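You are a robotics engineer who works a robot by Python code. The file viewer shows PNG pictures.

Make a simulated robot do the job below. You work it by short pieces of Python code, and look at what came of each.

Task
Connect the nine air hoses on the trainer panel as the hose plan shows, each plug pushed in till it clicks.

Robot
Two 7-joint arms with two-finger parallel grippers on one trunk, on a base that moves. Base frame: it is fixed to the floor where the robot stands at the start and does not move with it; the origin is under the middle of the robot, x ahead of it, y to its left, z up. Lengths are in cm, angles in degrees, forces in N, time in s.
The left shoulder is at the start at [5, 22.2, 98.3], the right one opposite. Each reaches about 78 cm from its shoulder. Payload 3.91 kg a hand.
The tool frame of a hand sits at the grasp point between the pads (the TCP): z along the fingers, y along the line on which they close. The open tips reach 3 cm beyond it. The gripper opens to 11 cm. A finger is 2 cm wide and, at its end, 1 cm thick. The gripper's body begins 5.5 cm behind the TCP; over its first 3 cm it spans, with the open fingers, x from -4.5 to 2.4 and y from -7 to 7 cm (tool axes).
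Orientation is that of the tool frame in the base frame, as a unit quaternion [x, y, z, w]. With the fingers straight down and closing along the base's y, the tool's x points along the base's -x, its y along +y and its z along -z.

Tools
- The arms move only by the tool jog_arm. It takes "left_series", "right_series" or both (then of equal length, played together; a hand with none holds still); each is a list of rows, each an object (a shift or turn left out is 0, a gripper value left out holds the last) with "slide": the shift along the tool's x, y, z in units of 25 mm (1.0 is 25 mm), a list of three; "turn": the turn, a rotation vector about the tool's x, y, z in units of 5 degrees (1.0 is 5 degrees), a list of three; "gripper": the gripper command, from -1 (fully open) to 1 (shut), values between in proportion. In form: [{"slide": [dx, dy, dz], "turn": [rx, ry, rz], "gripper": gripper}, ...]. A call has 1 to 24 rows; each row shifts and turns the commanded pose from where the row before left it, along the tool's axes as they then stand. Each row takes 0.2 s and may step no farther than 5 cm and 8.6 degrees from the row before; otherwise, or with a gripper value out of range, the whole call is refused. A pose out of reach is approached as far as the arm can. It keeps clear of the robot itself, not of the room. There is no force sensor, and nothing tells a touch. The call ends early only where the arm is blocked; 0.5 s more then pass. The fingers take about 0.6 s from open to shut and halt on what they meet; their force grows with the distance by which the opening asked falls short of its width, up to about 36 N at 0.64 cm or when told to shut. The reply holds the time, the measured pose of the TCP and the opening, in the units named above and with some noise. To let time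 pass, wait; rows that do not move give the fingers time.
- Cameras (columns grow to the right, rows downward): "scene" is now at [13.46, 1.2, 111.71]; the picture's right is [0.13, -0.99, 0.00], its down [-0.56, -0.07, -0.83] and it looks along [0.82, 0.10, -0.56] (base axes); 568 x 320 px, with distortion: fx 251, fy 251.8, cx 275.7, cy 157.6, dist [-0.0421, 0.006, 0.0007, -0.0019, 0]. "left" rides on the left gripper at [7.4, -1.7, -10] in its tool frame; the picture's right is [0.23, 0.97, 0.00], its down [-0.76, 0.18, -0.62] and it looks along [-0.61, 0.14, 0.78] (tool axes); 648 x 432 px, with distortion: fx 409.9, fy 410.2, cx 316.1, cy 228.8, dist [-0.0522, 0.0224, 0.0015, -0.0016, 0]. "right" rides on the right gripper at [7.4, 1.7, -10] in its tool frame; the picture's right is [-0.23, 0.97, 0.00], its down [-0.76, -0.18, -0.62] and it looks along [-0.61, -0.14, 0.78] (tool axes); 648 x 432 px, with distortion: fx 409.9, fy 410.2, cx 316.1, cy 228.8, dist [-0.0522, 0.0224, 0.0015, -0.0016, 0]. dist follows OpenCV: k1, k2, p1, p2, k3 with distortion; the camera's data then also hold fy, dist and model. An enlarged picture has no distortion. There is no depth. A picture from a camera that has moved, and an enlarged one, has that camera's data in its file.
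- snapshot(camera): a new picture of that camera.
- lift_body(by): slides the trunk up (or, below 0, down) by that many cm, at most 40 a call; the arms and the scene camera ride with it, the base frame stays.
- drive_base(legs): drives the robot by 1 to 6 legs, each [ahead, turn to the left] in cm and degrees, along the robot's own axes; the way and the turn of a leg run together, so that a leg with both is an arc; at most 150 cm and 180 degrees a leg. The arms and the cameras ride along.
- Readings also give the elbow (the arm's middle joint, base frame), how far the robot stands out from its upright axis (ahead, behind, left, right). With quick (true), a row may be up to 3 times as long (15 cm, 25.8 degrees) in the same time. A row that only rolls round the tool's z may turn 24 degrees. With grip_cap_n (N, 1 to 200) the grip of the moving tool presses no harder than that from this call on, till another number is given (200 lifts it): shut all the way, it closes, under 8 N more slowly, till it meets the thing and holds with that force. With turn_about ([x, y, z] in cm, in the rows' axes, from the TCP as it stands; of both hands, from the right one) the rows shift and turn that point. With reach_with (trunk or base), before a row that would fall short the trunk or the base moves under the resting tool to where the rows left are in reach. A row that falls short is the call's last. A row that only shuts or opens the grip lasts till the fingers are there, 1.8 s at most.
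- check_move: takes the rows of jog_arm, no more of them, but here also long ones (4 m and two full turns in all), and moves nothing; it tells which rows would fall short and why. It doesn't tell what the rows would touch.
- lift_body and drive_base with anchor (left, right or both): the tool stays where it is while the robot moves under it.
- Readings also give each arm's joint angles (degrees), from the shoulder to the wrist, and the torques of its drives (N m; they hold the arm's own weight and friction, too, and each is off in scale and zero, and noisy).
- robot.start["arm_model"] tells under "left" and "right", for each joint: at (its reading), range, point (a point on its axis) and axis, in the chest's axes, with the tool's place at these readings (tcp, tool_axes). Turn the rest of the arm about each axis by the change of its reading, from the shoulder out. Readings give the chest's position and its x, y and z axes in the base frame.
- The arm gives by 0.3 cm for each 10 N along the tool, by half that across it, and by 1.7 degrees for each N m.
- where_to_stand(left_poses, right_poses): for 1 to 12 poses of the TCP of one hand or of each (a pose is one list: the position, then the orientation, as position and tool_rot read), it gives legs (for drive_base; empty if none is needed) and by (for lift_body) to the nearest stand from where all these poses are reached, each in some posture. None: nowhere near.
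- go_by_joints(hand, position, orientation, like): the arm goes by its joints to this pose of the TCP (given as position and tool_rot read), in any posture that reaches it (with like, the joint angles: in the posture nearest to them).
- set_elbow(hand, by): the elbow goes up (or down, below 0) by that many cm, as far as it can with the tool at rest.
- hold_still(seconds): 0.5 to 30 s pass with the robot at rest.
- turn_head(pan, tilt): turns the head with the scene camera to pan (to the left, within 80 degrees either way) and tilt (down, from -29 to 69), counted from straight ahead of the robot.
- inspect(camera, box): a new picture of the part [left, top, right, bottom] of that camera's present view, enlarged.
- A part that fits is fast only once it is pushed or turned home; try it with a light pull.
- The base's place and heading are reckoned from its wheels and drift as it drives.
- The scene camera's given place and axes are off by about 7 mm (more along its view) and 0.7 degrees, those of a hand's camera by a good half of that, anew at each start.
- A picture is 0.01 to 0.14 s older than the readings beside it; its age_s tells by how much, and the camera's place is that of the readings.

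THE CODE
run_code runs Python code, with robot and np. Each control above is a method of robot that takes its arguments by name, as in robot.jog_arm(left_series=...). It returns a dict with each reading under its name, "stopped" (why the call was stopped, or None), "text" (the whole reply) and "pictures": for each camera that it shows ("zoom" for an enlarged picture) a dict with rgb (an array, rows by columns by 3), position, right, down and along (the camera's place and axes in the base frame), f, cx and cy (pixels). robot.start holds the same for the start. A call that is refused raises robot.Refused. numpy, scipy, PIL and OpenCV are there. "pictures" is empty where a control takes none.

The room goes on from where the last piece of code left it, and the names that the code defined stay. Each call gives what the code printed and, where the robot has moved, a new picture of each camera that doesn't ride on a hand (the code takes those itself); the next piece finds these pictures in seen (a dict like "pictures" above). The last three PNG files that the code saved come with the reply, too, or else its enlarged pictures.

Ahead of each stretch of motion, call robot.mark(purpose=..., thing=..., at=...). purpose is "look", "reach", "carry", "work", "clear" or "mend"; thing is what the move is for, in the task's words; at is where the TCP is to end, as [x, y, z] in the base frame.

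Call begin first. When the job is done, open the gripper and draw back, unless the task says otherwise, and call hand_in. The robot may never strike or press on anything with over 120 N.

Request:
begin()

```text
The code runs in /workdir/runs/start0.
clock: 0.0
left_position: [38.58, 12.37, 108.08]
left_tool_rot: [0.0, 1.0, 0.0, 0.002]
left_opening: 11.02
left_joint angles: [125.1, 29.6, -81.7, 86.9, -58.3, 115.2, -113.1]
left_joint torques: [10.74, -0.18, 3.67, -1.98, -0.02, -0.06, -0.06]
left_elbow: [26.72, 35.23, 113.97]
right_position: [29.5, -17.02, 102.82]
right_tool_rot: [0.0, 1.0, 0.0, 0.0]
right_opening: 11.0
right_joint angles: [115.5, 45.8, -68.3, 116.2, -53.1, 115.2, -97.5]
right_joint torques: [10.86, -0.45, 2.91, -3.92, 0.22, 0.03, 0.02]
right_elbow: [24.83, -42.51, 108.67]
trunk travel left (down, up): [-22.5, 25.7]
robot x, y, heading: [-0.31, -0.36, -0.1]
stands out: [42.9, 29.3, 41.8, 49.0]
chest position: [0.08, 0.01, 98.32]
chest axes: [[1.0, 0.0, 0.0], [0.0, 1.0, 0.0], [0.0, 0.0, 1.0]]
head pan, tilt: [7.2, 34.1]
at 0 s; pictures: scene
```

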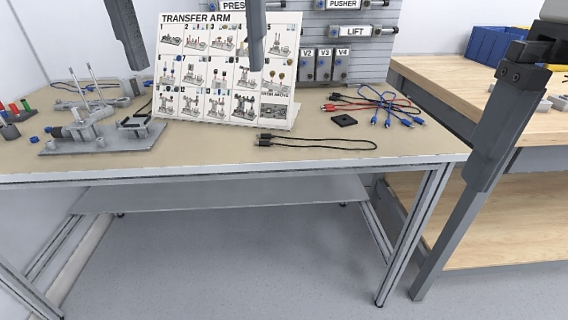

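```python
print(robot.start.keys())
for k,v in robot.start.items():
    if k not in ('pictures','text'): print(k, v)
print({k:v for k,v in robot.start['pictures']['scene'].items() if k!='rgb'})
print([m for m in dir(robot) if not m.startswith('_')])
r=robot.inspect(camera='scene', box=[270,0,460,160])
print(r['text'])
```

```text
dict_keys(['stopped', 'text', 'clock', 'left_position', 'left_tool_rot', 'left_opening', 'left_joint angles', 'left_joint torques', 'left_elbow', 'right_position', 'right_tool_rot', 'right_opening', 'right_joint angles', 'right_joint torques', 'right_elbow', 'trunk travel left (down, up)', 'robot x, y, heading', 'stands out', 'chest position', 'chest axes', 'head pan, tilt', 'pictures', 'arm_model'])
stopped None
clock 0.0
left_position [38.58, 12.37, 108.08]
left_tool_rot [0.0, 1.0, 0.0, 0.002]
left_opening 11.02
left_joint angles [125.1, 29.6, -81.7, 86.9, -58.3, 115.2, -113.1]
left_joint torques [10.74, -0.18, 3.67, -1.98, -0.02, -0.06, -0.06]
left_elbow [26.72, 35.23, 113.97]
right_position [29.5, -17.02, 102.82]
right_tool_rot [0.0, 1.0, 0.0, 0.0]
right_opening 11.0
right_joint angles [115.5, 45.8, -68.3, 116.2, -53.1, 115.2, -97.5]
right_joint torques [10.86, -0.45, 2.91, -3.92, 0.22, 0.03, 0.02]
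right_elbow [24.83, -42.51, 108.67]
trunk travel left (down, up) [-22.5, 25.7]
robot x, y, heading [-0.31, -0.36, -0.1]
stands out [42.9, 29.3, 41.8, 49.0]
chest position [0.08, 0.01, 98.32]
chest axes [[1.0, 0.0, 0.0], [0.0, 1.0, 0.0], [0.0, 0.0, 1.0]]
head pan, tilt [7.2, 34.1]
arm_model {'left': {'at': [125.05, 29.59, -81.66, 86.93, -58.25, 115.16, -113.05], 'range': [[-66.0, 170.0], [-23.0, 147.0], [-147.0, 147.0], [2.0, 144.0], [-164.0, 164.0], [-115.0, 115.0], [-172.0, 172.0]], 'point': [[5.0, 15.78, 0.0], [5.0, 22.22, 0.0], [11.36, 26.63, 4.46], [26.82, 35.2, 15.66], [31.47, 28.6, 20.54], [38.41, 12.29, 28.87], [38.42, 12.3, 23.37]], 'axis': [[0.0, -1.0, 0.0], [-0.5744, 0.0, 0.8186], [-0.7118, -0.4938, -0.4994], [0.6269, -0.1262, -0.7688], [-0.3543, 0.8327, -0.4255], [0.9199, 0.3921, 0.0014], [-0.0014, -0.0002, 1.0]], 'slides': [False, False, False, False, False, False, False], 'tcp': [38.44, 12.3, 9.87], 'tool_axes': [[-1.0, -0.0006, -0.0014], [-0.0006, 1.0, 0.0002], [0.0014, 0.0002, -1.0]]}, 'right': {'at': [115.55, 45.78, -68.25, 116.16, -53.06, 115.16, -97.52], 'range': [[-66.0, 170.0], [-23.0, 147.0], [-147.0, 147.0], [2.0, 144.0], [-164.0, 164.0], [-115.0, 115.0], [-172.0, 172.0]], 'point': [[5.0, -15.78, 0.0], [5.0, -22.22, 0.0], [10.62, -28.62, 2.69], [24.61, -42.26, 10.19], [27.21, -34.7, 15.2], [29.53, -17.13, 23.53], [29.53, -17.13, 18.03]], 'axis': [[0.0, -1.0, 0.0], [0.4313, 0.0, -0.9022], [0.6292, -0.7167, 0.3008], [-0.6402, -0.2584, 0.7235], [0.1183, 0.8974, 0.4252], [-0.9914, 0.1307, 0.0], [0.0, 0.0, -1.0]], 'slides': [False, False, False, False, False, False, False], 'tcp': [29.53, -17.13, 4.53], 'tool_axes': [[-1.0, -0.0002, 0.0], [-0.0002, 1.0, 0.0], [0.0, 0.0, -1.0]]}}
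{'position': array([ 13.46,   1.2 , 111.71]), 'right': array([ 0.1259, -0.992 ,  0.    ]), 'down': array([-0.5565, -0.0706, -0.8278]), 'along': array([ 0.8212,  0.1042, -0.561 ]), 'f': 251.0, 'cx': 275.7, 'cy': 157.6, 'fy': 251.8, 'dist': array([-0.0421,  0.006 ,  0.0007, -0.0019,  0.    ]), 'model': 'radial', 'age_s': 0.13}
['Refused', 'start']
1.92 times; it has an f, cx and cy of its own
at 0 s; pictures: 002_zoom.png
```

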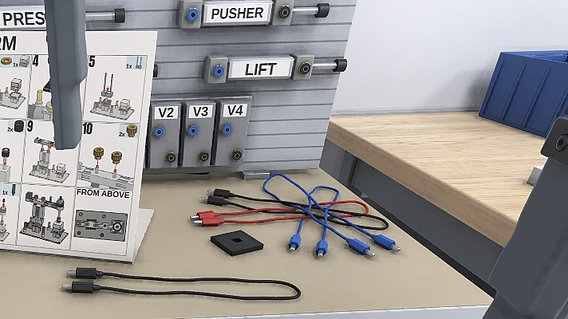

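```python
robot.mark(purpose='look', thing='trainer panel and hose plan', at=[38.6,12.4,108.1])
r=robot.turn_head(pan=0, tilt=10)
print(r['text'])
```

```text
clock: 1.3
left_position: [38.58, 12.37, 108.08]
left_tool_rot: [0.0, 1.0, 0.0, 0.002]
left_opening: 11.02
left_joint angles: [125.1, 29.6, -81.7, 86.9, -58.2, 115.2, -113.1]
left_joint torques: [11.11, -0.38, 3.94, -1.97, -0.03, -0.01, -0.12]
left_elbow: [26.72, 35.23, 113.97]
right_position: [29.5, -17.02, 102.82]
right_tool_rot: [0.0, 1.0, 0.0, 0.0]
right_opening: 11.0
right_joint angles: [115.6, 45.8, -68.3, 116.2, -53.1, 115.2, -97.5]
right_joint torques: [10.92, -0.43, 2.89, -3.91, 0.21, 0.04, 0.03]
right_elbow: [24.83, -42.51, 108.67]
trunk travel left (down, up): [-22.5, 25.7]
robot x, y, heading: [-0.31, -0.36, -0.1]
stands out: [42.9, 29.3, 41.8, 49.0]
chest position: [0.08, 0.01, 98.32]
chest axes: [[1.0, 0.0, 0.0], [0.0, 1.0, 0.0], [0.0, 0.0, 1.0]]
head pan, tilt: [0.0, 10.1]
at 1 s; pictures: scene
```

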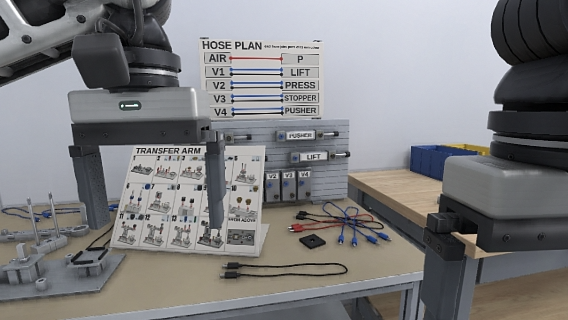

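```python
from PIL import Image
import cv2
def save(p,name,scale=1):
    im=Image.fromarray(p['rgb'].astype(np.uint8))
    if scale!=1: im=im.resize((int(im.width*scale),int(im.height*scale)),Image.LANCZOS)
    im.save(name)
def cam(p): return {k:v for k,v in p.items() if k!='rgb'}
S0=seen['scene']; print(cam(S0))
z1=robot.inspect(camera='scene', box=[190,35,335,125])['pictures']['zoom']; save(z1,'a.png',2)
z2=robot.inspect(camera='scene', box=[200,110,400,230])['pictures']['zoom']; save(z2,'b.png',2)
z3=robot.inspect(camera='scene', box=[0,130,290,310])['pictures']['zoom']; save(z3,'c.png',2)
print(cam(z1))
```

```text
{'position': array([ 1.4100e+01, -1.0000e-02,  1.1589e+02]), 'right': array([-6.e-04, -1.e+00,  0.e+00]), 'down': array([-1.748e-01,  1.000e-04, -9.846e-01]), 'along': array([ 9.846e-01, -6.000e-04, -1.748e-01]), 'f': 251.0, 'cx': 275.7, 'cy': 157.6, 'fy': 251.8, 'dist': array([-0.0421,  0.006 ,  0.0007, -0.0019,  0.    ]), 'model': 'radial', 'age_s': 0.108}
{'position': array([ 1.4100e+01, -1.0000e-02,  1.1589e+02]), 'right': array([-6.e-04, -1.e+00,  0.e+00]), 'down': array([-1.748e-01,  1.000e-04, -9.846e-01]), 'along': array([ 9.846e-01, -6.000e-04, -1.748e-01]), 'f': 875.8, 'cx': 330.1, 'cy': 432.5, 'age_s': 0.108}
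at 1 s; pictures: a.png, b.png, c.png
```

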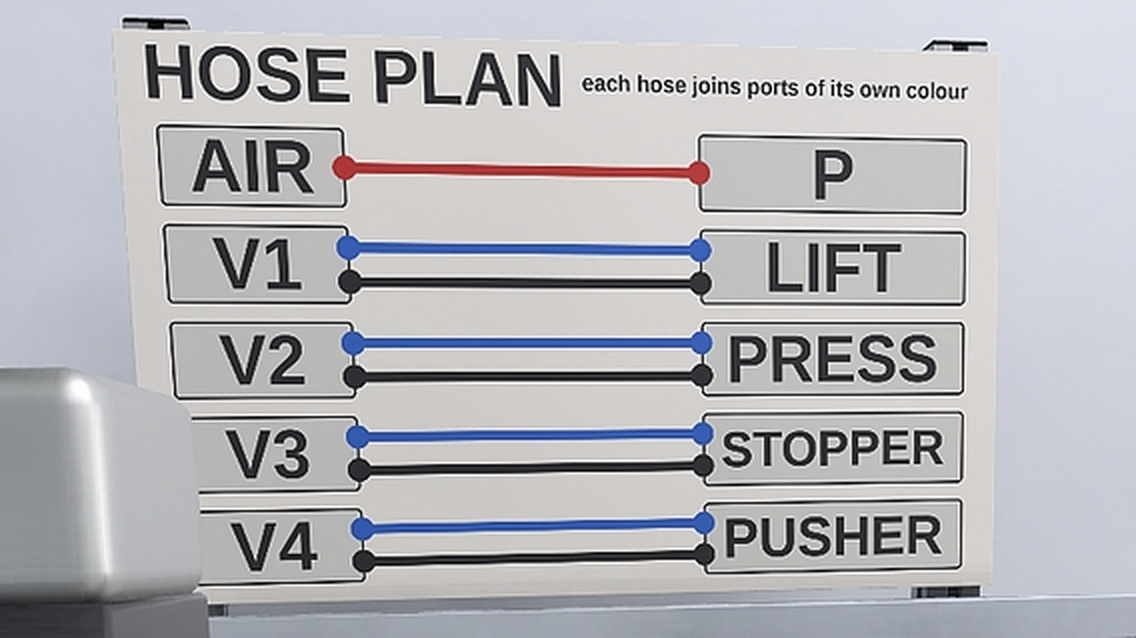

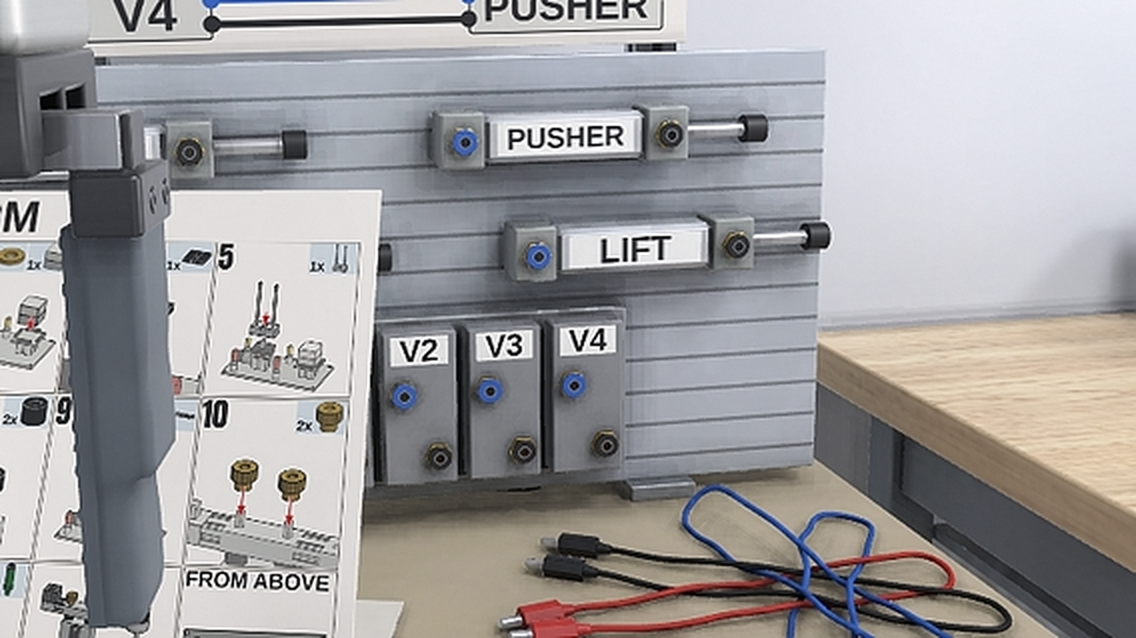

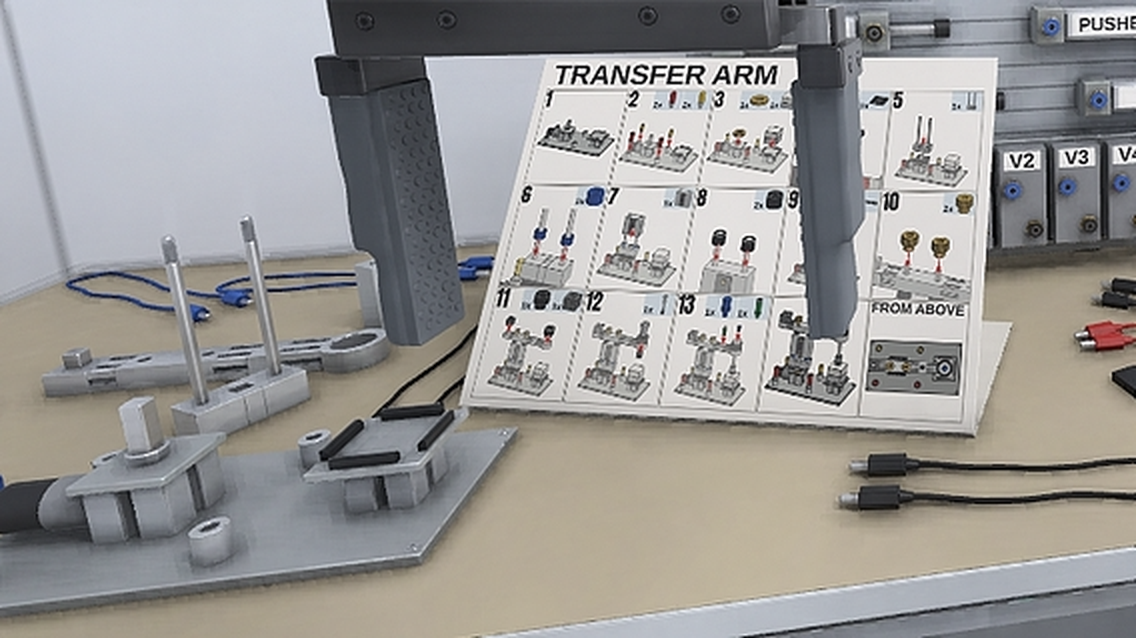

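```python
L0=robot.snapshot(camera='left')['pictures']['left']; save(L0,'a.png',2)
R0=robot.snapshot(camera='right')['pictures']['right']; save(R0,'b.png',2)
print(cam(L0)); print(cam(R0))
save(robot.start['pictures']['scene'],'c.png',2)
```

```text
{'position': array([ 31.05,  10.55, 118.32]), 'right': array([-0.2278,  0.9737, -0.0014]), 'down': array([0.7601, 0.1786, 0.6247]), 'along': array([ 0.6085,  0.1413, -0.7808]), 'f': 409.9, 'cx': 316.1, 'cy': 228.8, 'fy': 410.2, 'dist': array([-0.0522,  0.0224,  0.0015, -0.0016,  0.    ]), 'model': 'radial', 'age_s': 0.124}
{'position': array([ 22.22, -15.4 , 112.85]), 'right': array([ 2.270e-01,  9.739e-01, -1.000e-04]), 'down': array([ 0.7614, -0.1774,  0.6235]), 'along': array([ 0.6073, -0.1417, -0.7817]), 'f': 409.9, 'cx': 316.1, 'cy': 228.8, 'fy': 410.2, 'dist': array([-0.0522,  0.0224,  0.0015, -0.0016,  0.    ]), 'model': 'radial', 'age_s': 0.112}
at 1 s; pictures: a.png, b.png, c.png
```

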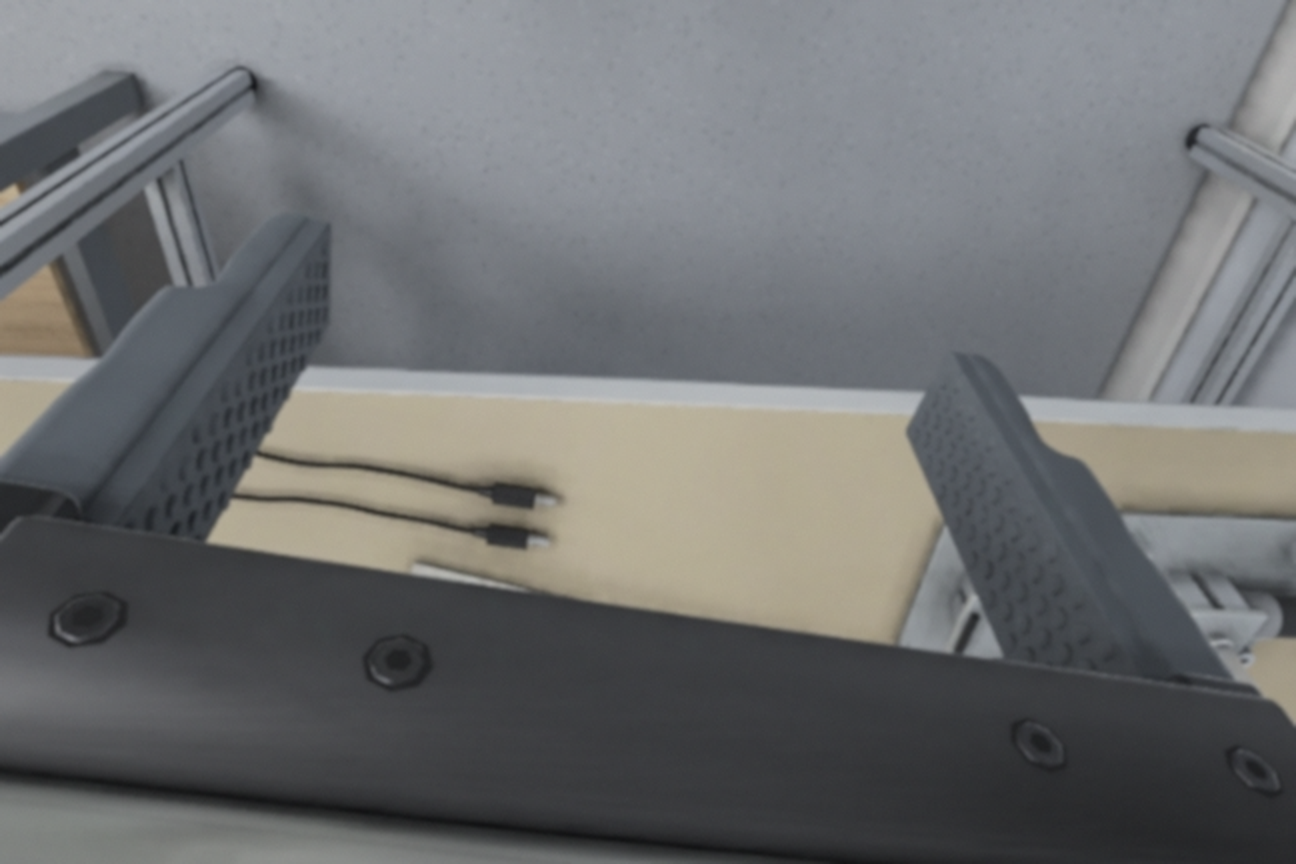

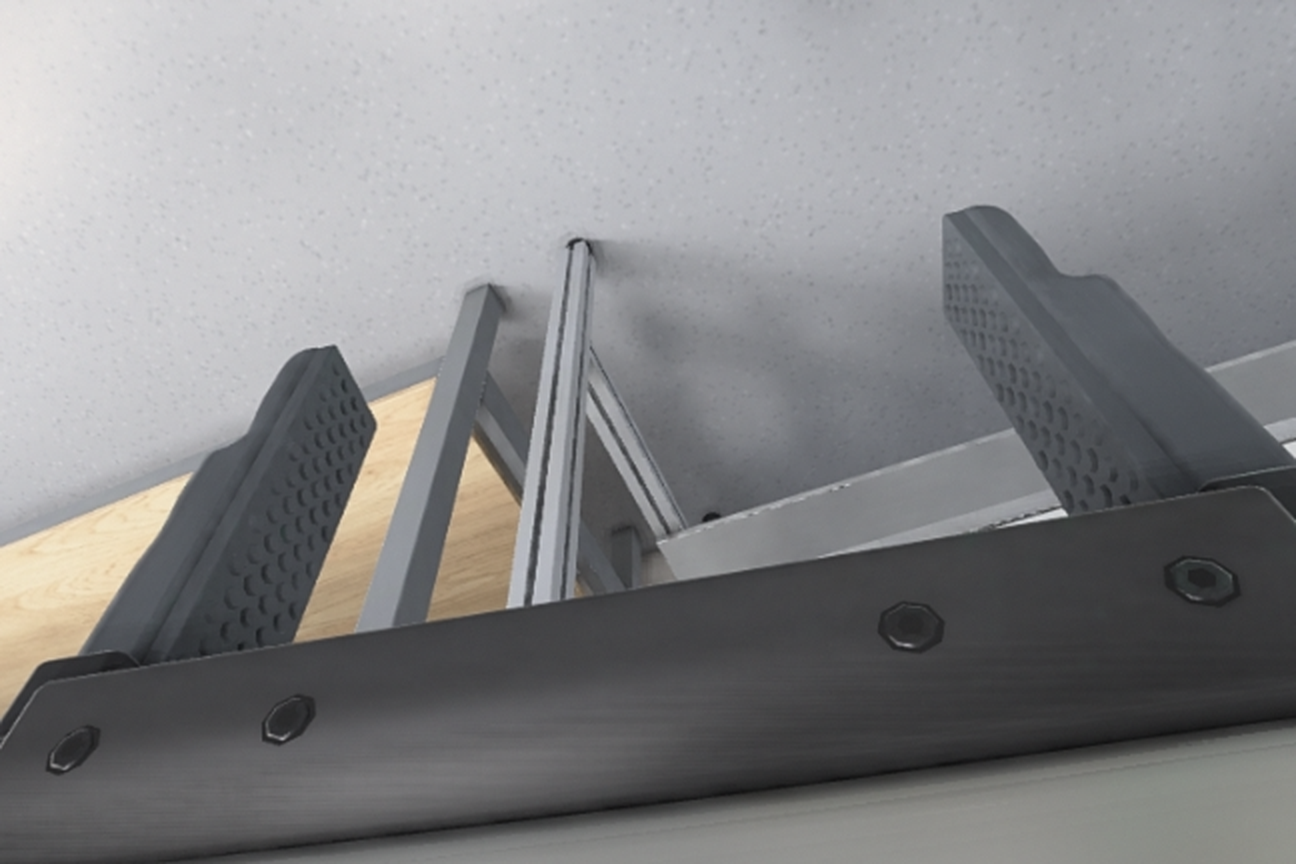

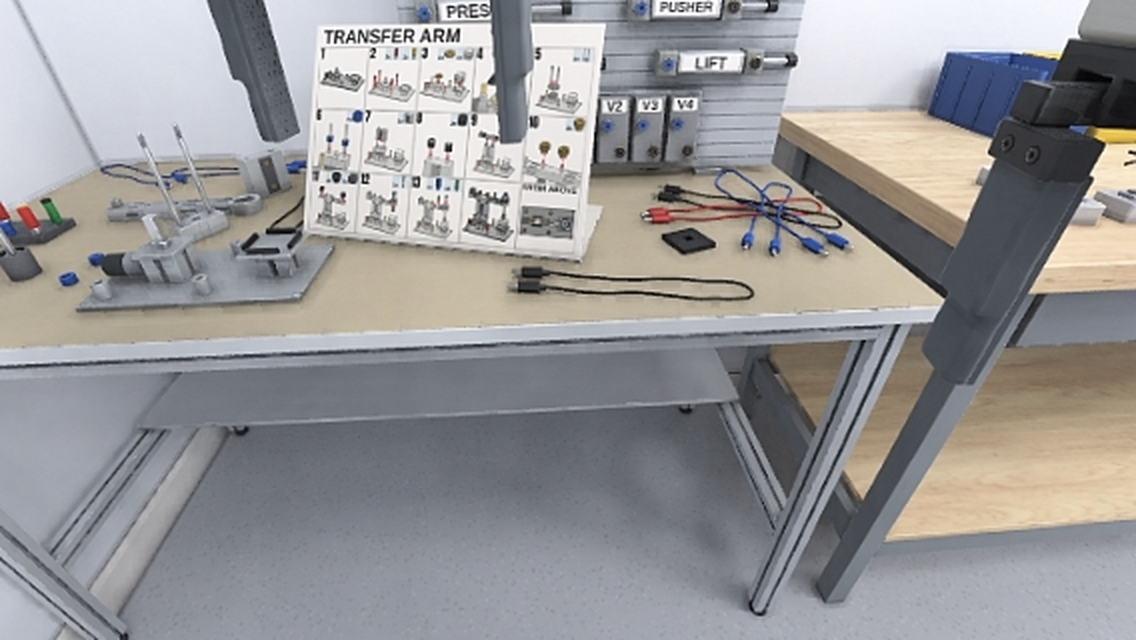

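```python
from scipy.spatial.transform import Rotation as Rot
def ray(p,u,v):
    f=p['f']; fy=p.get('fy',f)
    if p.get('dist') is not None:
        K=np.array([[f,0,p['cx']],[0,fy,p['cy']],[0,0,1.]])
        x,y=cv2.undistortPointsIter(np.array([[[u,v]]],float),K,np.array(p['dist'],float),None,None,(3,50,1e-9))[0,0]
    else: x,y=(u-p['cx'])/f,(v-p['cy'])/fy
    d=np.array(p['right'])*x+np.array(p['down'])*y+np.array(p['along'])
    return np.array(p['position'],float), d/np.linalg.norm(d)
def proj(p,P):
    d=np.array(P,float)-p['position']; x,y,z=d@p['right'],d@p['down'],d@p['along']
    x/=z;y/=z
    if p.get('dist') is not None:
        k1,k2,p1,p2,k3=p['dist']; r2=x*x+y*y; s=1+k1*r2+k2*r2*r2+k3*r2**3
        x,y=x*s+2*p1*x*y+p2*(r2+2*x*x), y*s+p1*(r2+2*y*y)+2*p2*x*y
    return np.array([p['f']*x+p['cx'],p.get('fy',p['f'])*y+p['cy']])
def tri(rays):
    A=np.zeros((3,3));b=np.zeros(3)
    for o,d in rays:
        M=np.eye(3)-np.outer(d,d);A+=M;b+=M@o
    P=np.linalg.solve(A,b)
    return P,[round(float(np.linalg.norm(np.cross(P-o,d))),2) for o,d in rays]
def onz(p,u,v,z):
    o,d=ray(p,u,v); return o+d*(z-o[2])/d[2]
np.set_printoptions(precision=2,suppress=True,linewidth=150)
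ST=robot.start['pictures']['scene']
print(tri([ray(ST,528/2,287/2),ray(L0,512/2,495/2),ray(S0,231.5,275.5)]))
print(tri([ray(ST,532/2,272/2),ray(L0,508/2,536/2),ray(S0,233,266.5)]))
print('leg foot',onz(ST,760/2,612/2,0),onz(R0,580/2,243/2,0),onz(L0,245/2,78/2,0))
print('leg foot L',onz(ST,124/2,640/2,0),onz(L0,1195/2,137/2,0))
save(S0,'a.png',2.5)
```

```text
(array([66.36, 10.66, 79.16]), [0.4, 0.24, 0.53])
(array([70.03, 10.85, 79.15]), [0.43, 0.29, 0.54])
leg foot [ 70.37 -36.84   0.  ] [ 69.09 -34.17   0.  ] [ 70.55 -34.69   0.  ]
leg foot L [47.24 94.62  0.  ] [47.18 97.34  0.  ]
at 1 s; pictures: a.png
```

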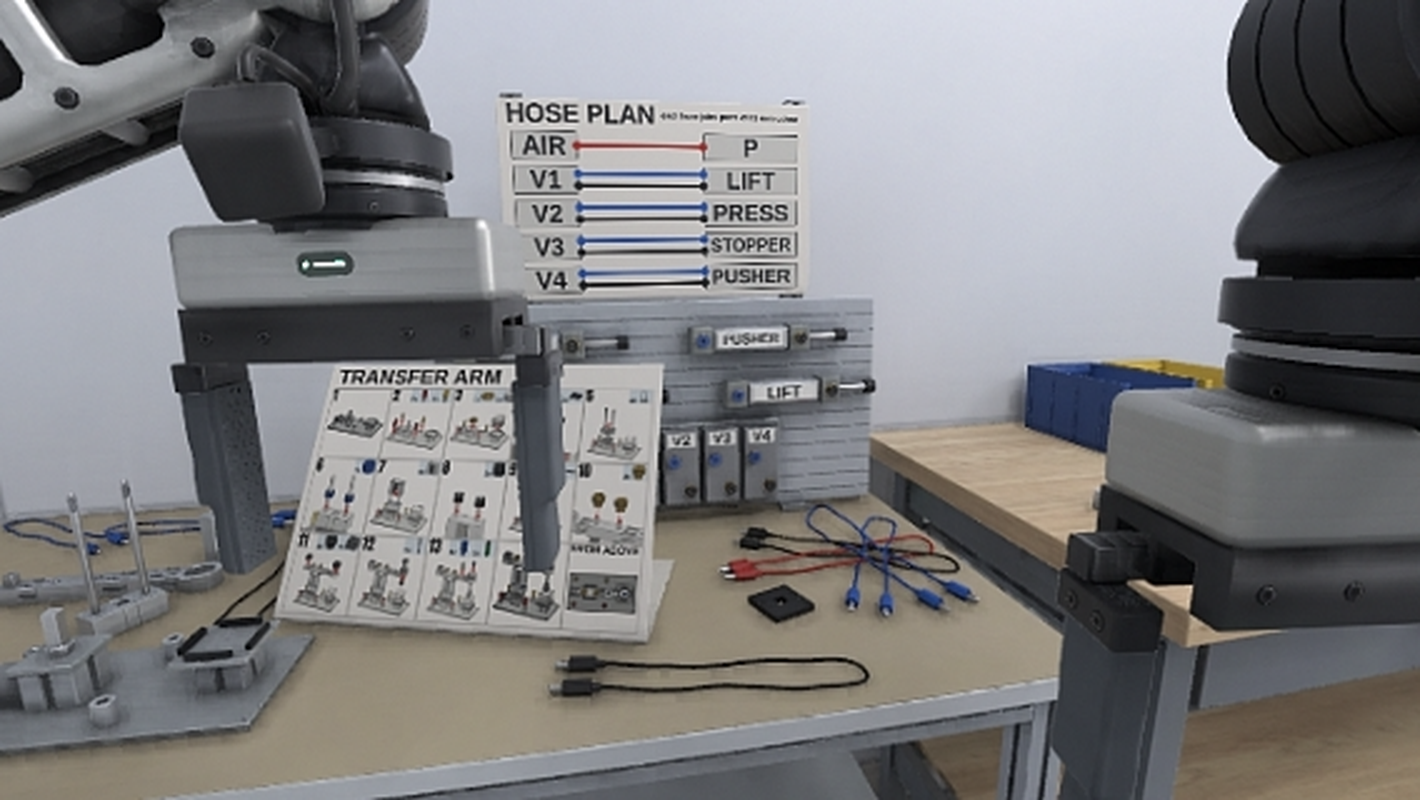

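```python
zt=78
for n,(u,v) in dict(card_FL=(277,622),card_FR=(648,642),card_BR=(672,561),panelR=(867,497),panelmid=(700,512),red=(740,571),blk=(755,540),blue1=(852,598),blue4=(962,592),plate=(780,605),edge1=(300,785),edge2=(1000,686),edgeR1=(1050,622),blueL=(118,537),blueL2=(285,517),blueL3=(92,549),back1=(10,520),blkL=(250,600)).items():
    print(n,onz(S0,u/2.5,v/2.5,zt))
print(onz(ST,945/2,297/2,zt),onz(ST,0,348/2,zt))
print('card top R',tri([ray(ST,604/2,23/2),ray(S0,663/2.5,365/2.5)]))
print('card top L',tri([ray(ST,317/2,26/2),ray(S0,333/2.5,366/2.5)]))
```

```text
card_FL [78.92 47.05 78.  ]
card_FR [75.5   4.37 78.  ]
card_BR [95.51  2.32 78.  ]
panelR [121.65 -32.15  78.  ]
panelmid [114.39  -1.89  78.  ]
red [92.4  -6.87 78.  ]
blk [102.68  -9.94  78.  ]
blue1 [ 84.91 -20.04  78.  ]
blue4 [ 86.14 -34.27  78.  ]
plate [ 83.33 -10.95  78.  ]
edge1 [55.33 29.98 78.  ]
edge2 [ 67.43 -29.99  78.  ]
edgeR1 [ 78.8  -41.41  78.  ]
blueL [102.5   87.63  78.  ]
blueL2 [111.45  66.87  78.  ]
blueL3 [98.03 87.55 78.  ]
back1 [108.92 112.37  78.  ]
blkL [83.86 53.66 78.  ]
[ 73.51 -43.    78.  ] [48.47 68.6  78.  ]
card top R (array([ 77.63,   3.01, 107.65]), [0.38, 0.38])
card top L (array([ 83.02,  40.23, 106.87]), [0.41, 0.41])
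at 1 s; pictures: none, as the robot has not moved
```

```python
robot.mark(purpose='look', thing='trainer panel and hoses behind the card', at=[38.6,12.4,130])
r=robot.lift_body(by=22)
print(r['text'])
r=robot.turn_head(pan=18, tilt=28)
S1=r['pictures']['scene']; save(S1,'a.png',2.5)
```

```text
clock: 4.6
left_position: [38.5, 12.43, 130.21]
left_tool_rot: [-0.001, 1.0, 0.0, 0.002]
left_opening: 11.02
left_joint angles: [124.8, 29.6, -81.4, 87.0, -58.4, 115.2, -112.9]
left_joint torques: [11.15, -0.99, 3.88, -2.49, 0.04, 0.06, -0.09]
left_elbow: [26.34, 35.21, 135.59]
right_position: [29.51, -17.15, 124.85]
right_tool_rot: [0.0, 1.0, 0.0, 0.0]
right_opening: 11.0
right_joint angles: [115.4, 45.8, -68.2, 116.2, -53.2, 115.2, -97.5]
right_joint torques: [11.58, -0.83, 3.06, -4.23, 0.31, 0.17, 0.01]
right_elbow: [24.77, -42.38, 130.34]
trunk travel left (down, up): [-44.5, 3.7]
robot x, y, heading: [-0.31, -0.36, -0.1]
stands out: [42.9, 29.3, 41.8, 49.0]
chest position: [0.03, -0.08, 120.32]
chest axes: [[1.0, 0.0, -0.0001], [0.0, 1.0, 0.0], [0.0001, 0.0, 1.0]]
head pan, tilt: [0.0, 10.1]
Traceback (most recent call last):
  File "code7", line 5, in <module>
    S1=r['pictures']['scene']; save(S1,'a.png',2.5)
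       ~~~~~~~~~~~~~^^^^^^^^^
KeyError: 'scene'
at 6 s; pictures: scene
```

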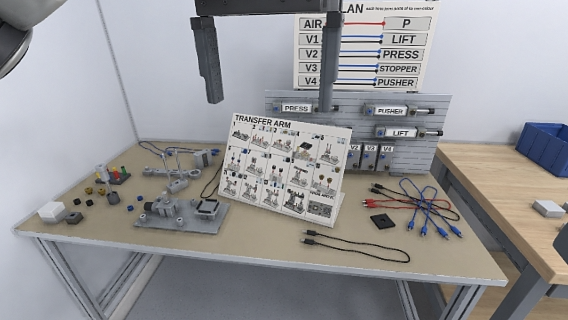

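```python
S1=seen['scene']; print(cam(S1))
def zoom(box,name=None,camera='scene',scale=2):
    z=robot.inspect(camera=camera, box=list(box))['pictures']['zoom']
    if name: save(z,name,scale)
    return z
Z1a=zoom([100,120,270,240],'a.png')
Z1b=zoom([250,80,470,200],'b.png')
Z1c=zoom([290,160,490,280],'c.png')
```

```text
{'position': array([ 13.36,   3.05, 134.75]), 'right': array([ 0.31, -0.95,  0.  ]), 'down': array([-0.45, -0.15, -0.88]), 'along': array([ 0.84,  0.27, -0.47]), 'f': 251.0, 'cx': 275.7, 'cy': 157.6, 'fy': 251.8, 'dist': array([-0.04,  0.01,  0.  , -0.  ,  0.  ]), 'model': 'radial', 'age_s': 0.109}
at 6 s; pictures: a.png, b.png, c.png
```

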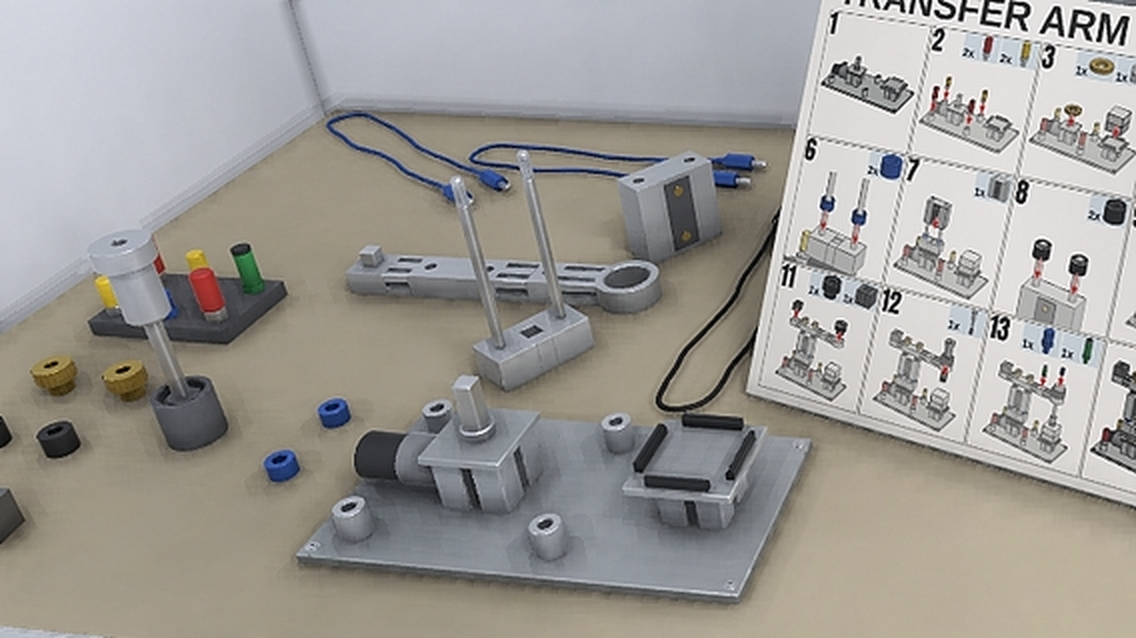

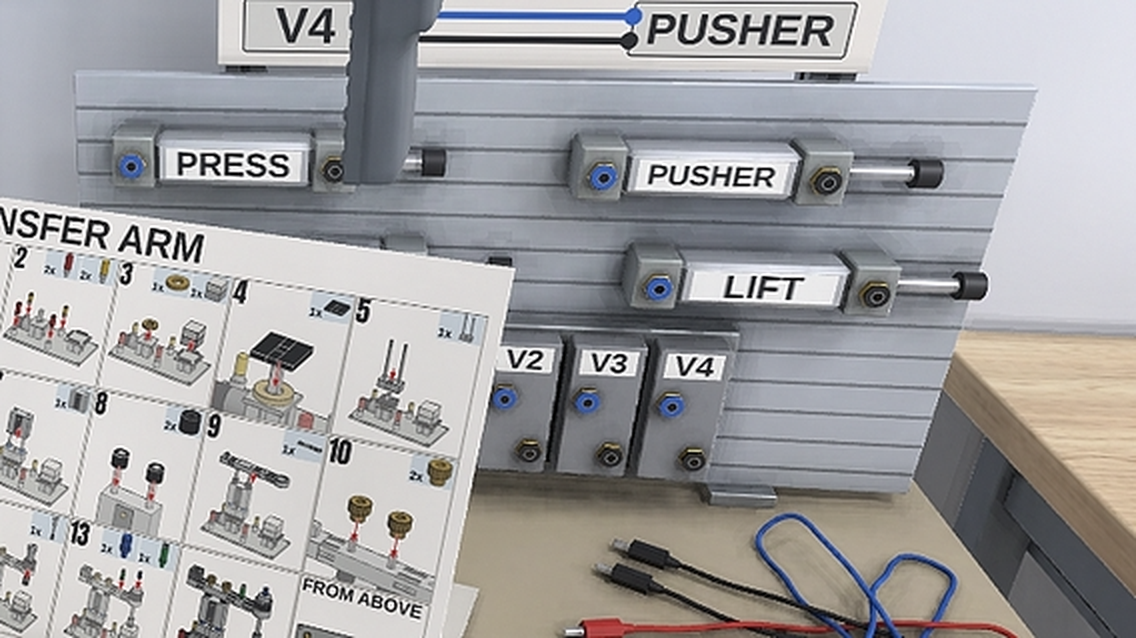

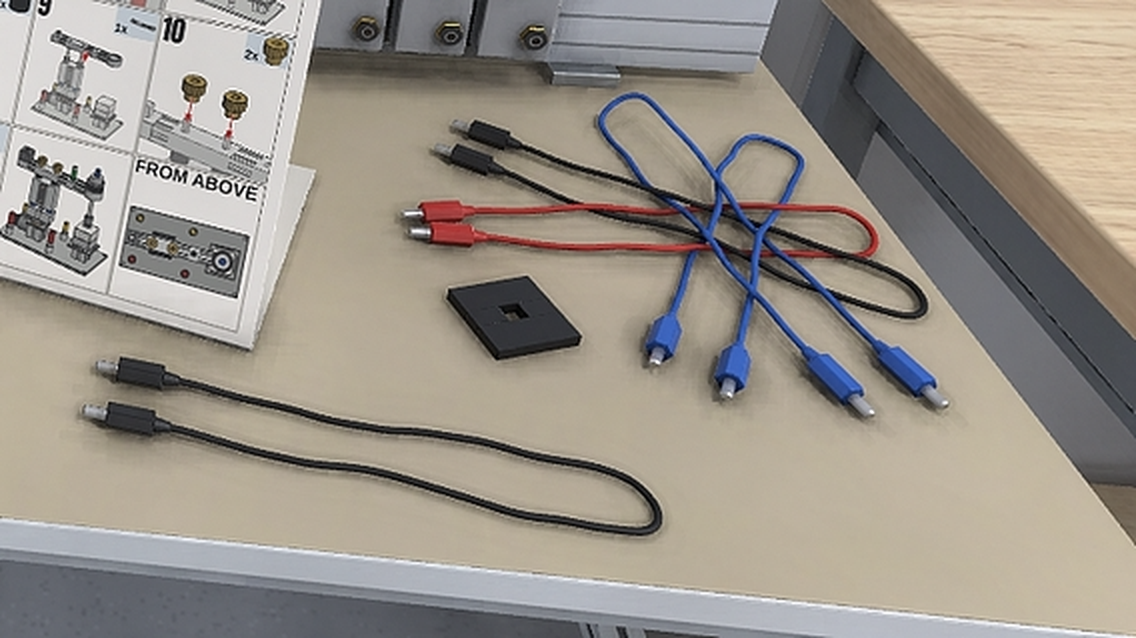

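```python
def rz(z,u,v): return ray(z,(u+.5)/2-.5,(v+.5)/2-.5)
def rs(p,u,v,s): return ray(p,(u+.5)/s-.5,(v+.5)/s-.5)
pts=dict(pusher_b=((465,143),(603,177)),pusher_k=((672,134),(827,182)),lift_b=((538,257),(659,289)),lift_k=((738,245),(876,296)),
 v2b=((405,397),(504,398)),v3b=((490,391),(587,402)),v4b=((574,386),(671,406)),v2k=((440,457),(529,453)),v3k=((525,451),(610,456)),v4k=((606,445),(693,460)),press_k=((189,152),(335,172)),
 panelTR=((826,51),(1038,88)),panelBR=((812,464),(909,491)),cardTR=((381,191),(514,268)),blk1=((578,545),(649,554)),blk2=((564,568),(630,579)))
P={}
for n,(a,b) in pts.items():
    P[n],e=tri([rz(z2,*a),rz(Z1b,*b)]); print(n,P[n],e)
print('cardFR',tri([rz(z3,977,436),rz(Z1c,251,349)]))
print('cardBR',tri([rz(z3,1013,322),rz(Z1c,315,170)]))
print('cardFL',tri([rz(z3,459,405),rz(Z1a,745,393)]))
print('cardTL',tri([rz(z3,545,58),ray(S1,233,112)]))
print('blkfront',tri([rz(z3,886,464),rz(Z1c,141,372)]),tri([rz(z3,878,497),rz(Z1c,131,418)]))
print('blueL',tri([rz(z3,235,298),rz(Z1a,494,180)]))
print('rod top',tri([rz(z3,168,238),rz(Z1a,457,178)]),tri([rz(z3,246,216),rz(Z1a,523,151)]))
```

```text
pusher_b [106.68  -2.12 107.33] [0.01, 0.01]
pusher_k [108.87 -16.93 107.76] [0.08, 0.08]
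lift_b [107.59  -7.43  99.04] [0.02, 0.02]
lift_k [109.75 -22.19  99.53] [0.08, 0.08]
v2b [106.64   2.2   88.88] [0.02, 0.02]
v3b [107.58  -4.02  89.06] [0.01, 0.01]
v4b [108.92 -10.28  89.06] [0.04, 0.04]
v2k [106.53  -0.35  84.37] [0.01, 0.01]
v3k [108.38  -6.63  84.2 ] [0.08, 0.08]
v4k [109.65 -12.86  84.25] [0.04, 0.04]
press_k [102.57  16.44 107.12] [0.07, 0.07]
panelTR [116.6  -29.97 113.47] [0.05, 0.05]
panelBR [118.29 -31.04  79.75] [0.06, 0.06]
cardTR [ 89.63   3.05 106.15] [0.06, 0.06]
blk1 [102.83 -10.19  79.11] [0.03, 0.03]
blk2 [99.01 -8.78 79.03] [0.02, 0.02]
cardFR (array([75.53,  4.36, 77.91]), [0.03, 0.03])
cardBR (array([94.95,  2.  , 78.52]), [0.02, 0.02])
cardFL (array([79.13, 47.56, 78.53]), [0.04, 0.04])
cardTL (array([ 95.43,  46.86, 105.45]), [0.11, 0.11])
blkfront (array([70.36, 10.46, 78.96]), [0.2, 0.2]) (array([66.69, 10.36, 78.9 ]), [0.24, 0.24])
blueL (array([102.34,  87.69,  77.96]), [0.03, 0.03])
rod top (array([76.86, 66.65, 93.85]), [0.08, 0.08]) (array([81.24, 64.57, 94.19]), [0.08, 0.08])
at 6 s; pictures: none, as the robot has not moved
```

```python
robot.mark(purpose='look', thing='room before the table and the bench beside it', at=[38.5,12.4,130])
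r=robot.turn_head(pan=-25, tilt=42)
S2=robot.snapshot(camera='scene')['pictures']['scene']; save(S2,'a.png',2.5)
print(robot.where_to_stand(right_poses=[[104,-7,90,0,0.924,0,0.383]]))
```

```text
{'stopped': None, 'text': 'legs: [[0.0, 11.3], [38.24, 0.0], [0.0, 3.7]]\nby: 0.0', 'legs': [[0.0, 11.3], [38.24, 0.0], [0.0, 3.7]], 'by': 0.0, 'pictures': {}}
at 7 s; pictures: scene, a.png
```

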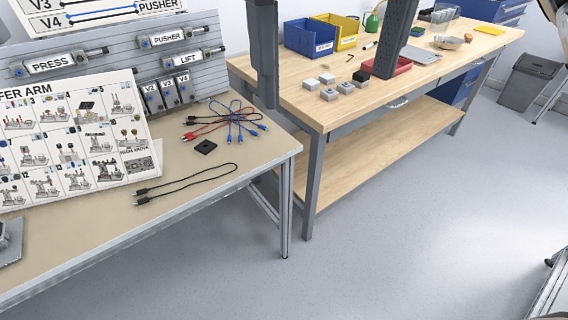

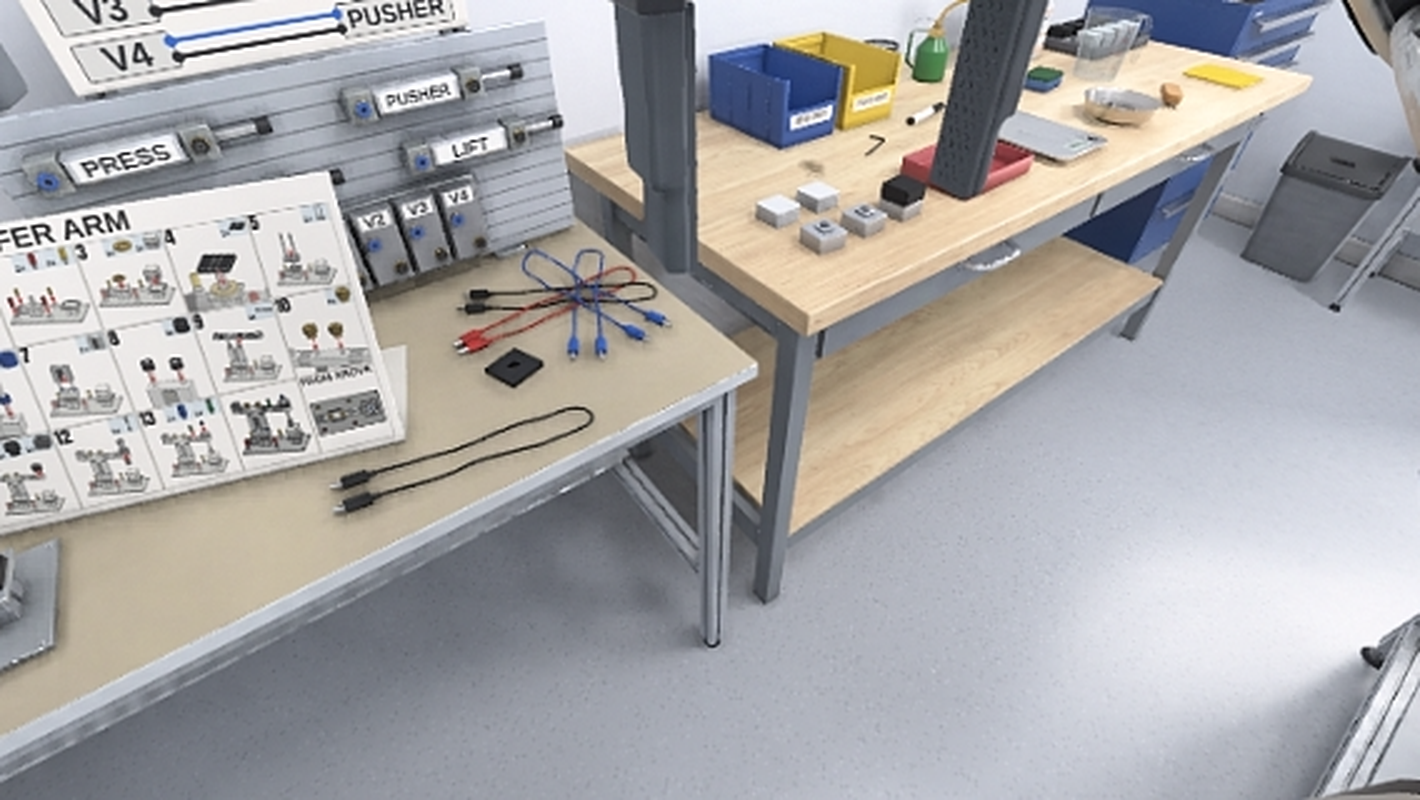

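```python
def projN(p,PP):
    d=PP-p['position']; x,y,z=d@p['right'],d@p['down'],d@p['along']
    zz=np.where(z>1e-3,z,1e-3); x=x/zz;y=y/zz
    bad=(z<=1e-3)|(x*x+y*y>2.5)
    if p.get('dist') is not None:
        k1,k2,p1,p2,k3=p['dist']; r2=x*x+y*y; s=1+k1*r2+k2*r2*r2+k3*r2**3
        x,y=x*s+2*p1*x*y+p2*(r2+2*x*x), y*s+p1*(r2+2*y*y)+2*p2*x*y
    u=p['f']*x+p['cx']; v=p.get('fy',p['f'])*y+p['cy']
    u=np.where(bad,-10,u)
    return u,v
TH=np.radians(12.5); U=np.array([np.cos(TH),np.sin(TH),0]); V=np.array([-np.sin(TH),np.cos(TH),0]); Zv=np.array([0,0,1.])
def uv(Pw): Pw=np.array(Pw,float); return np.array([Pw@U,Pw@V,Pw[2]])
def w(u,v,z): return u*U+v*V+z*Zv
def ortho(ps,z,ur,vr,s=6,name='a.png',step=10):
    us=np.arange(ur[1],ur[0],-1/s); vs=np.arange(vr[1],vr[0],-1/s)
    UU,VV=np.meshgrid(us,vs,indexing='ij'); PP=UU[...,None]*U+VV[...,None]*V+z*Zv
    out=np.zeros(UU.shape+(3,),np.uint8)
    for p in ps:
        a,b=projN(p,PP); im=cv2.remap(p['rgb'].astype(np.uint8),a.astype(np.float32),b.astype(np.float32),cv2.INTER_CUBIC)
        m=(a>=0)&(a<p['rgb'].shape[1]-1)&(b>=0)&(b<p['rgb'].shape[0]-1); out[m]=im[m]
    out=np.ascontiguousarray(out)
    for u_ in np.arange(np.ceil(ur[0]/step)*step,ur[1],step):
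        y=int((ur[1]-u_)*s); cv2.line(out,(0,y),(8,y),(255,0,0),1); cv2.putText(out,'%g'%u_,(10,y+4),0,0.4,(255,0,0),1)
        for v_ in np.arange(np.ceil(vr[0]/step)*step,vr[1],step):
            cv2.drawMarker(out,(int((vr[1]-v_)*s),y),(255,0,0),cv2.MARKER_CROSS,5)
    for v_ in np.arange(np.ceil(vr[0]/step)*step,vr[1],step):
        x=int((vr[1]-v_)*s); cv2.putText(out,'%g'%v_,(x-10,12),0,0.4,(255,0,0),1)
    Image.fromarray(out).save(name); return out
ortho([S2,S1,Z1a,Z1c],78.3,(55,140),(-70,100),7,'a.png')
b1=tri([rs(S2,808,316,2.5),rs(S0,1190,626,2.5),ray(S1,549,282)]); print(b1)
print(tri([rs(S2,567,148,2.5),ray(S1,438,143)]))
print('block',tri([rs(S2,778,207,2.5),ray(S1,548,207)]))
for n in P: print(n,uv(P[n]))
for q in [[75.53,4.36,77.91],[94.95,2,78.5],[79.13,47.56,78.5],[95.4,46.9,105.5]]: print(uv(q))
print('shelf',tri([rs(S2,612,463,2.5),rs(ST,735,402,2)]),)
ortho([S2],b1[0][2],(55,145),(-160,-50),7,'b.png');
```

```text
(array([ 64.59, -44.91,  86.08]), [0.89, 0.45, 0.64])
(array([108.01, -27.5 ,  97.03]), [0.79, 0.79])
block (array([ 85.79, -52.47,  91.49]), [0.42, 0.42])
pusher_b [103.7  -25.16 107.33]
pusher_k [102.63 -40.09 107.76]
lift_b [103.43 -30.54  99.04]
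lift_k [102.35 -45.42  99.53]
v2b [104.59 -20.94  88.88]
v3b [104.16 -27.21  89.06]
v4b [104.11 -33.61  89.06]
v2k [103.93 -23.4   84.37]
v3k [104.38 -29.93  84.2 ]
v4k [104.27 -36.29  84.25]
press_k [103.69  -6.15 107.12]
panelTR [107.34 -54.49 113.47]
panelBR [108.77 -55.91  79.75]
cardTR [ 88.16 -16.43 106.15]
blk1 [ 98.19 -32.21  79.11]
blk2 [ 94.76 -30.    79.03]
[ 74.68 -12.09  77.91]
[ 93.13 -18.6   78.5 ]
[87.55 29.31 78.5 ]
[103.29  25.14 105.5 ]
shelf (array([ 89.87, -24.78,  42.92]), [1.11, 1.11])
at 7 s; pictures: a.png, b.png
```

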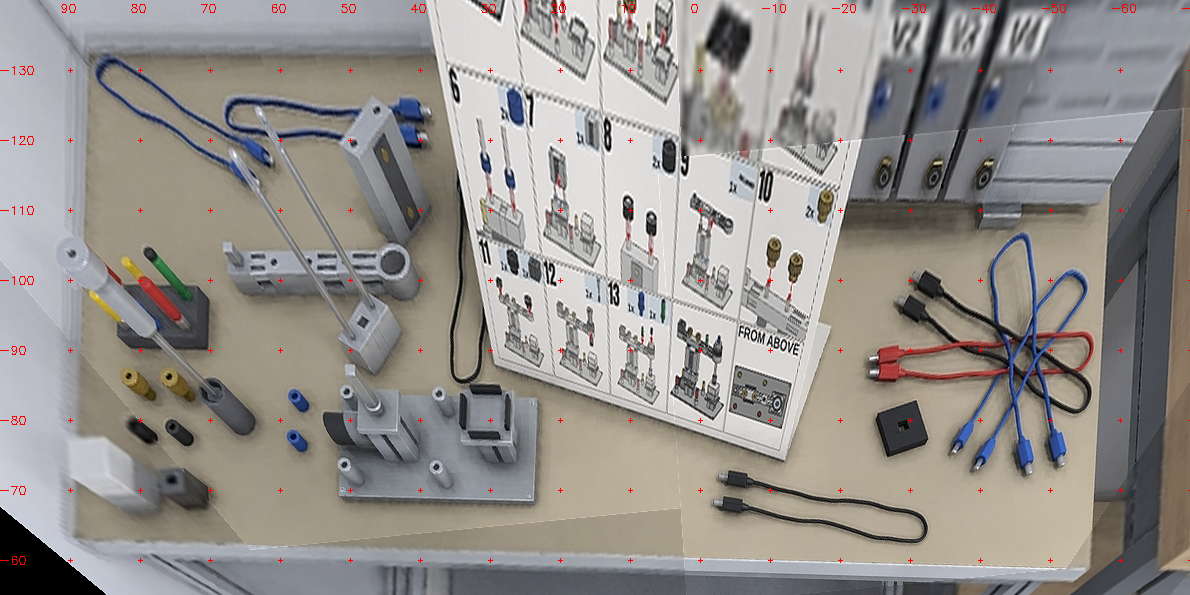

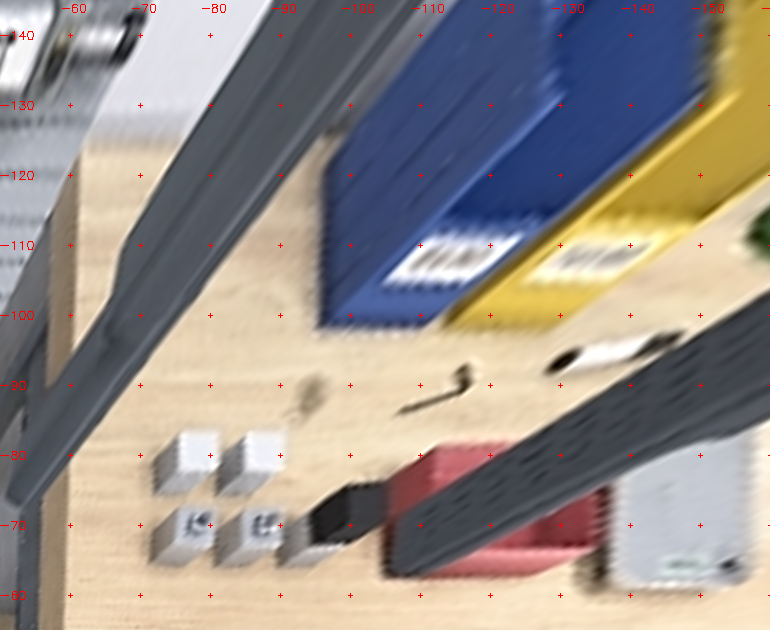

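```python
AM=robot.start['arm_model']
def rotm(ax,a):
    ax=np.array(ax,float); ax/=np.linalg.norm(ax); K=np.array([[0,-ax[2],ax[1]],[ax[2],0,-ax[0]],[-ax[1],ax[0],0]])
    return np.eye(3)+np.sin(a)*K+(1-np.cos(a))*K@K
def fk(h,q,full=False):
    m=AM[h]; R=np.eye(3); t=np.zeros(3); pts=[];axs=[]
    for i in range(7):
        p=np.array(m['point'][i]); a=np.array(m['axis'][i])
        pts.append(R@p+t); axs.append(R@a)
        Ri=rotm(a,np.radians(q[i]-m['at'][i])); t=R@(p-Ri@p)+t; R=R@Ri
    T=R@np.array(m['tcp'])+t; Rt=R@np.array(m['tool_axes']).T
    return (T,Rt,np.array(pts),np.array(axs)) if full else (T,Rt)
for h in ('left','right'):
    T,Rt,pts,axs=fk(h,[0,0,0,0,0,0,0],True); print(h,T,Rt,pts,axs,sep='\n')
def Rplug(yaw,t,top=True):
    # plug points along yaw (deg, base frame); fingers tilted t from vertical toward it
    d=np.array([np.cos(np.radians(yaw)),np.sin(np.radians(yaw)),0]); t=np.radians(t)
    z=np.sin(t)*d-np.cos(t)*Zv; x=np.cos(t)*d+np.sin(t)*Zv
    if not top: x=-x
    return np.column_stack([x,np.cross(z,x),z])
def pose(p,R): return [float(a) for a in p]+[float(a) for a in Rot.from_matrix(R).as_quat()]
def standof(res):
    x,y,h=0,0,0
    if res.get('legs') is None: return None
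    for a,t in res['legs']:
        n=20
        for i in range(n):
            h+=t/n/2; x+=a/n*np.cos(np.radians(h)); y+=a/n*np.sin(np.radians(h)); h+=t/n/2
    return uv([x,y,0])[:2],h-12.5,res['by']
for u_ in (100,105,110,115,120,125,130):
    res=robot.where_to_stand(right_poses=[pose(w(u_,-25,90),Rplug(12.5,45))])
    print(u_,res['text'].replace('\n',' '),standof(res))
o,d=rs(ST,735,402,2); print(uv(o+d*(-50-o@V)/(d@V)))
o,d=rs(ST,140,428,2); print(uv(o+d*(82-o@V)/(d@V)))
```

```text
left
[  5.02  22.21 -77.57]
[[-1.  0.  0.]
 [ 0.  1. -0.]
 [-0. -0. -1.]]
[[  5.    15.78   0.  ]
 [  5.    22.22   0.  ]
 [  5.    22.22  -8.93]
 [  7.    22.22 -29.76]
 [  5.    22.22 -38.98]
 [  5.01  22.22 -58.57]
 [  5.01  22.22 -64.07]]
[[ 0. -1.  0.]
 [ 1.  0.  0.]
 [-0. -0.  1.]
 [ 0. -1. -0.]
 [-0.  0.  1.]
 [-0. -1.  0.]
 [-0.  0.  1.]]
right
[  4.99 -22.22 -77.57]
[[-1. -0. -0.]
 [-0.  1. -0.]
 [ 0. -0. -1.]]
[[  5.   -15.78   0.  ]
 [  5.   -22.22   0.  ]
 [  5.   -22.22  -8.93]
 [  6.99 -22.21 -29.77]
 [  5.   -22.22 -38.99]
 [  4.99 -22.22 -58.57]
 [  4.99 -22.22 -64.07]]
[[ 0. -1.  0.]
 [-1.  0. -0.]
 [ 0. -0. -1.]
 [ 0. -1.  0.]
 [-0. -0. -1.]
 [ 0. -1.  0.]
 [-0. -0. -1.]]
100 legs: [[0.0, 11.3], [38.24, 0.0], [0.0, 3.7]] by: 0.0 (array([38.23, -0.8 ]), 2.4999999999999805, 0.0)
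105 legs: [[37.5, 0.0], [0.0, 30.0]] by: 0.0 (array([36.61, -8.12]), 17.5, 0.0)
110 legs: [[0.0, 9.5], [45.62, 0.0], [0.0, 5.5]] by: -10.0 (array([45.56, -2.39]), 2.4999999999999716, -10.0)
115 legs: [[37.5, 0.0], [0.0, 60.0]] by: -10.0 (array([36.61, -8.12]), 47.5, -10.0)
120 legs: [[0.0, 11.3], [38.24, 0.0], [0.0, 48.7]] by: -10.0 (array([38.23, -0.8 ]), 47.50000000000004, -10.0)
125 legs: [[0.0, 11.3], [38.24, 0.0], [0.0, 48.7]] by: -10.0 (array([38.23, -0.8 ]), 47.50000000000004, -10.0)
130 legs: None by: None None
[ 90.66 -50.    33.36]
[97.33 82.   30.39]
at 7 s; pictures: scene
```

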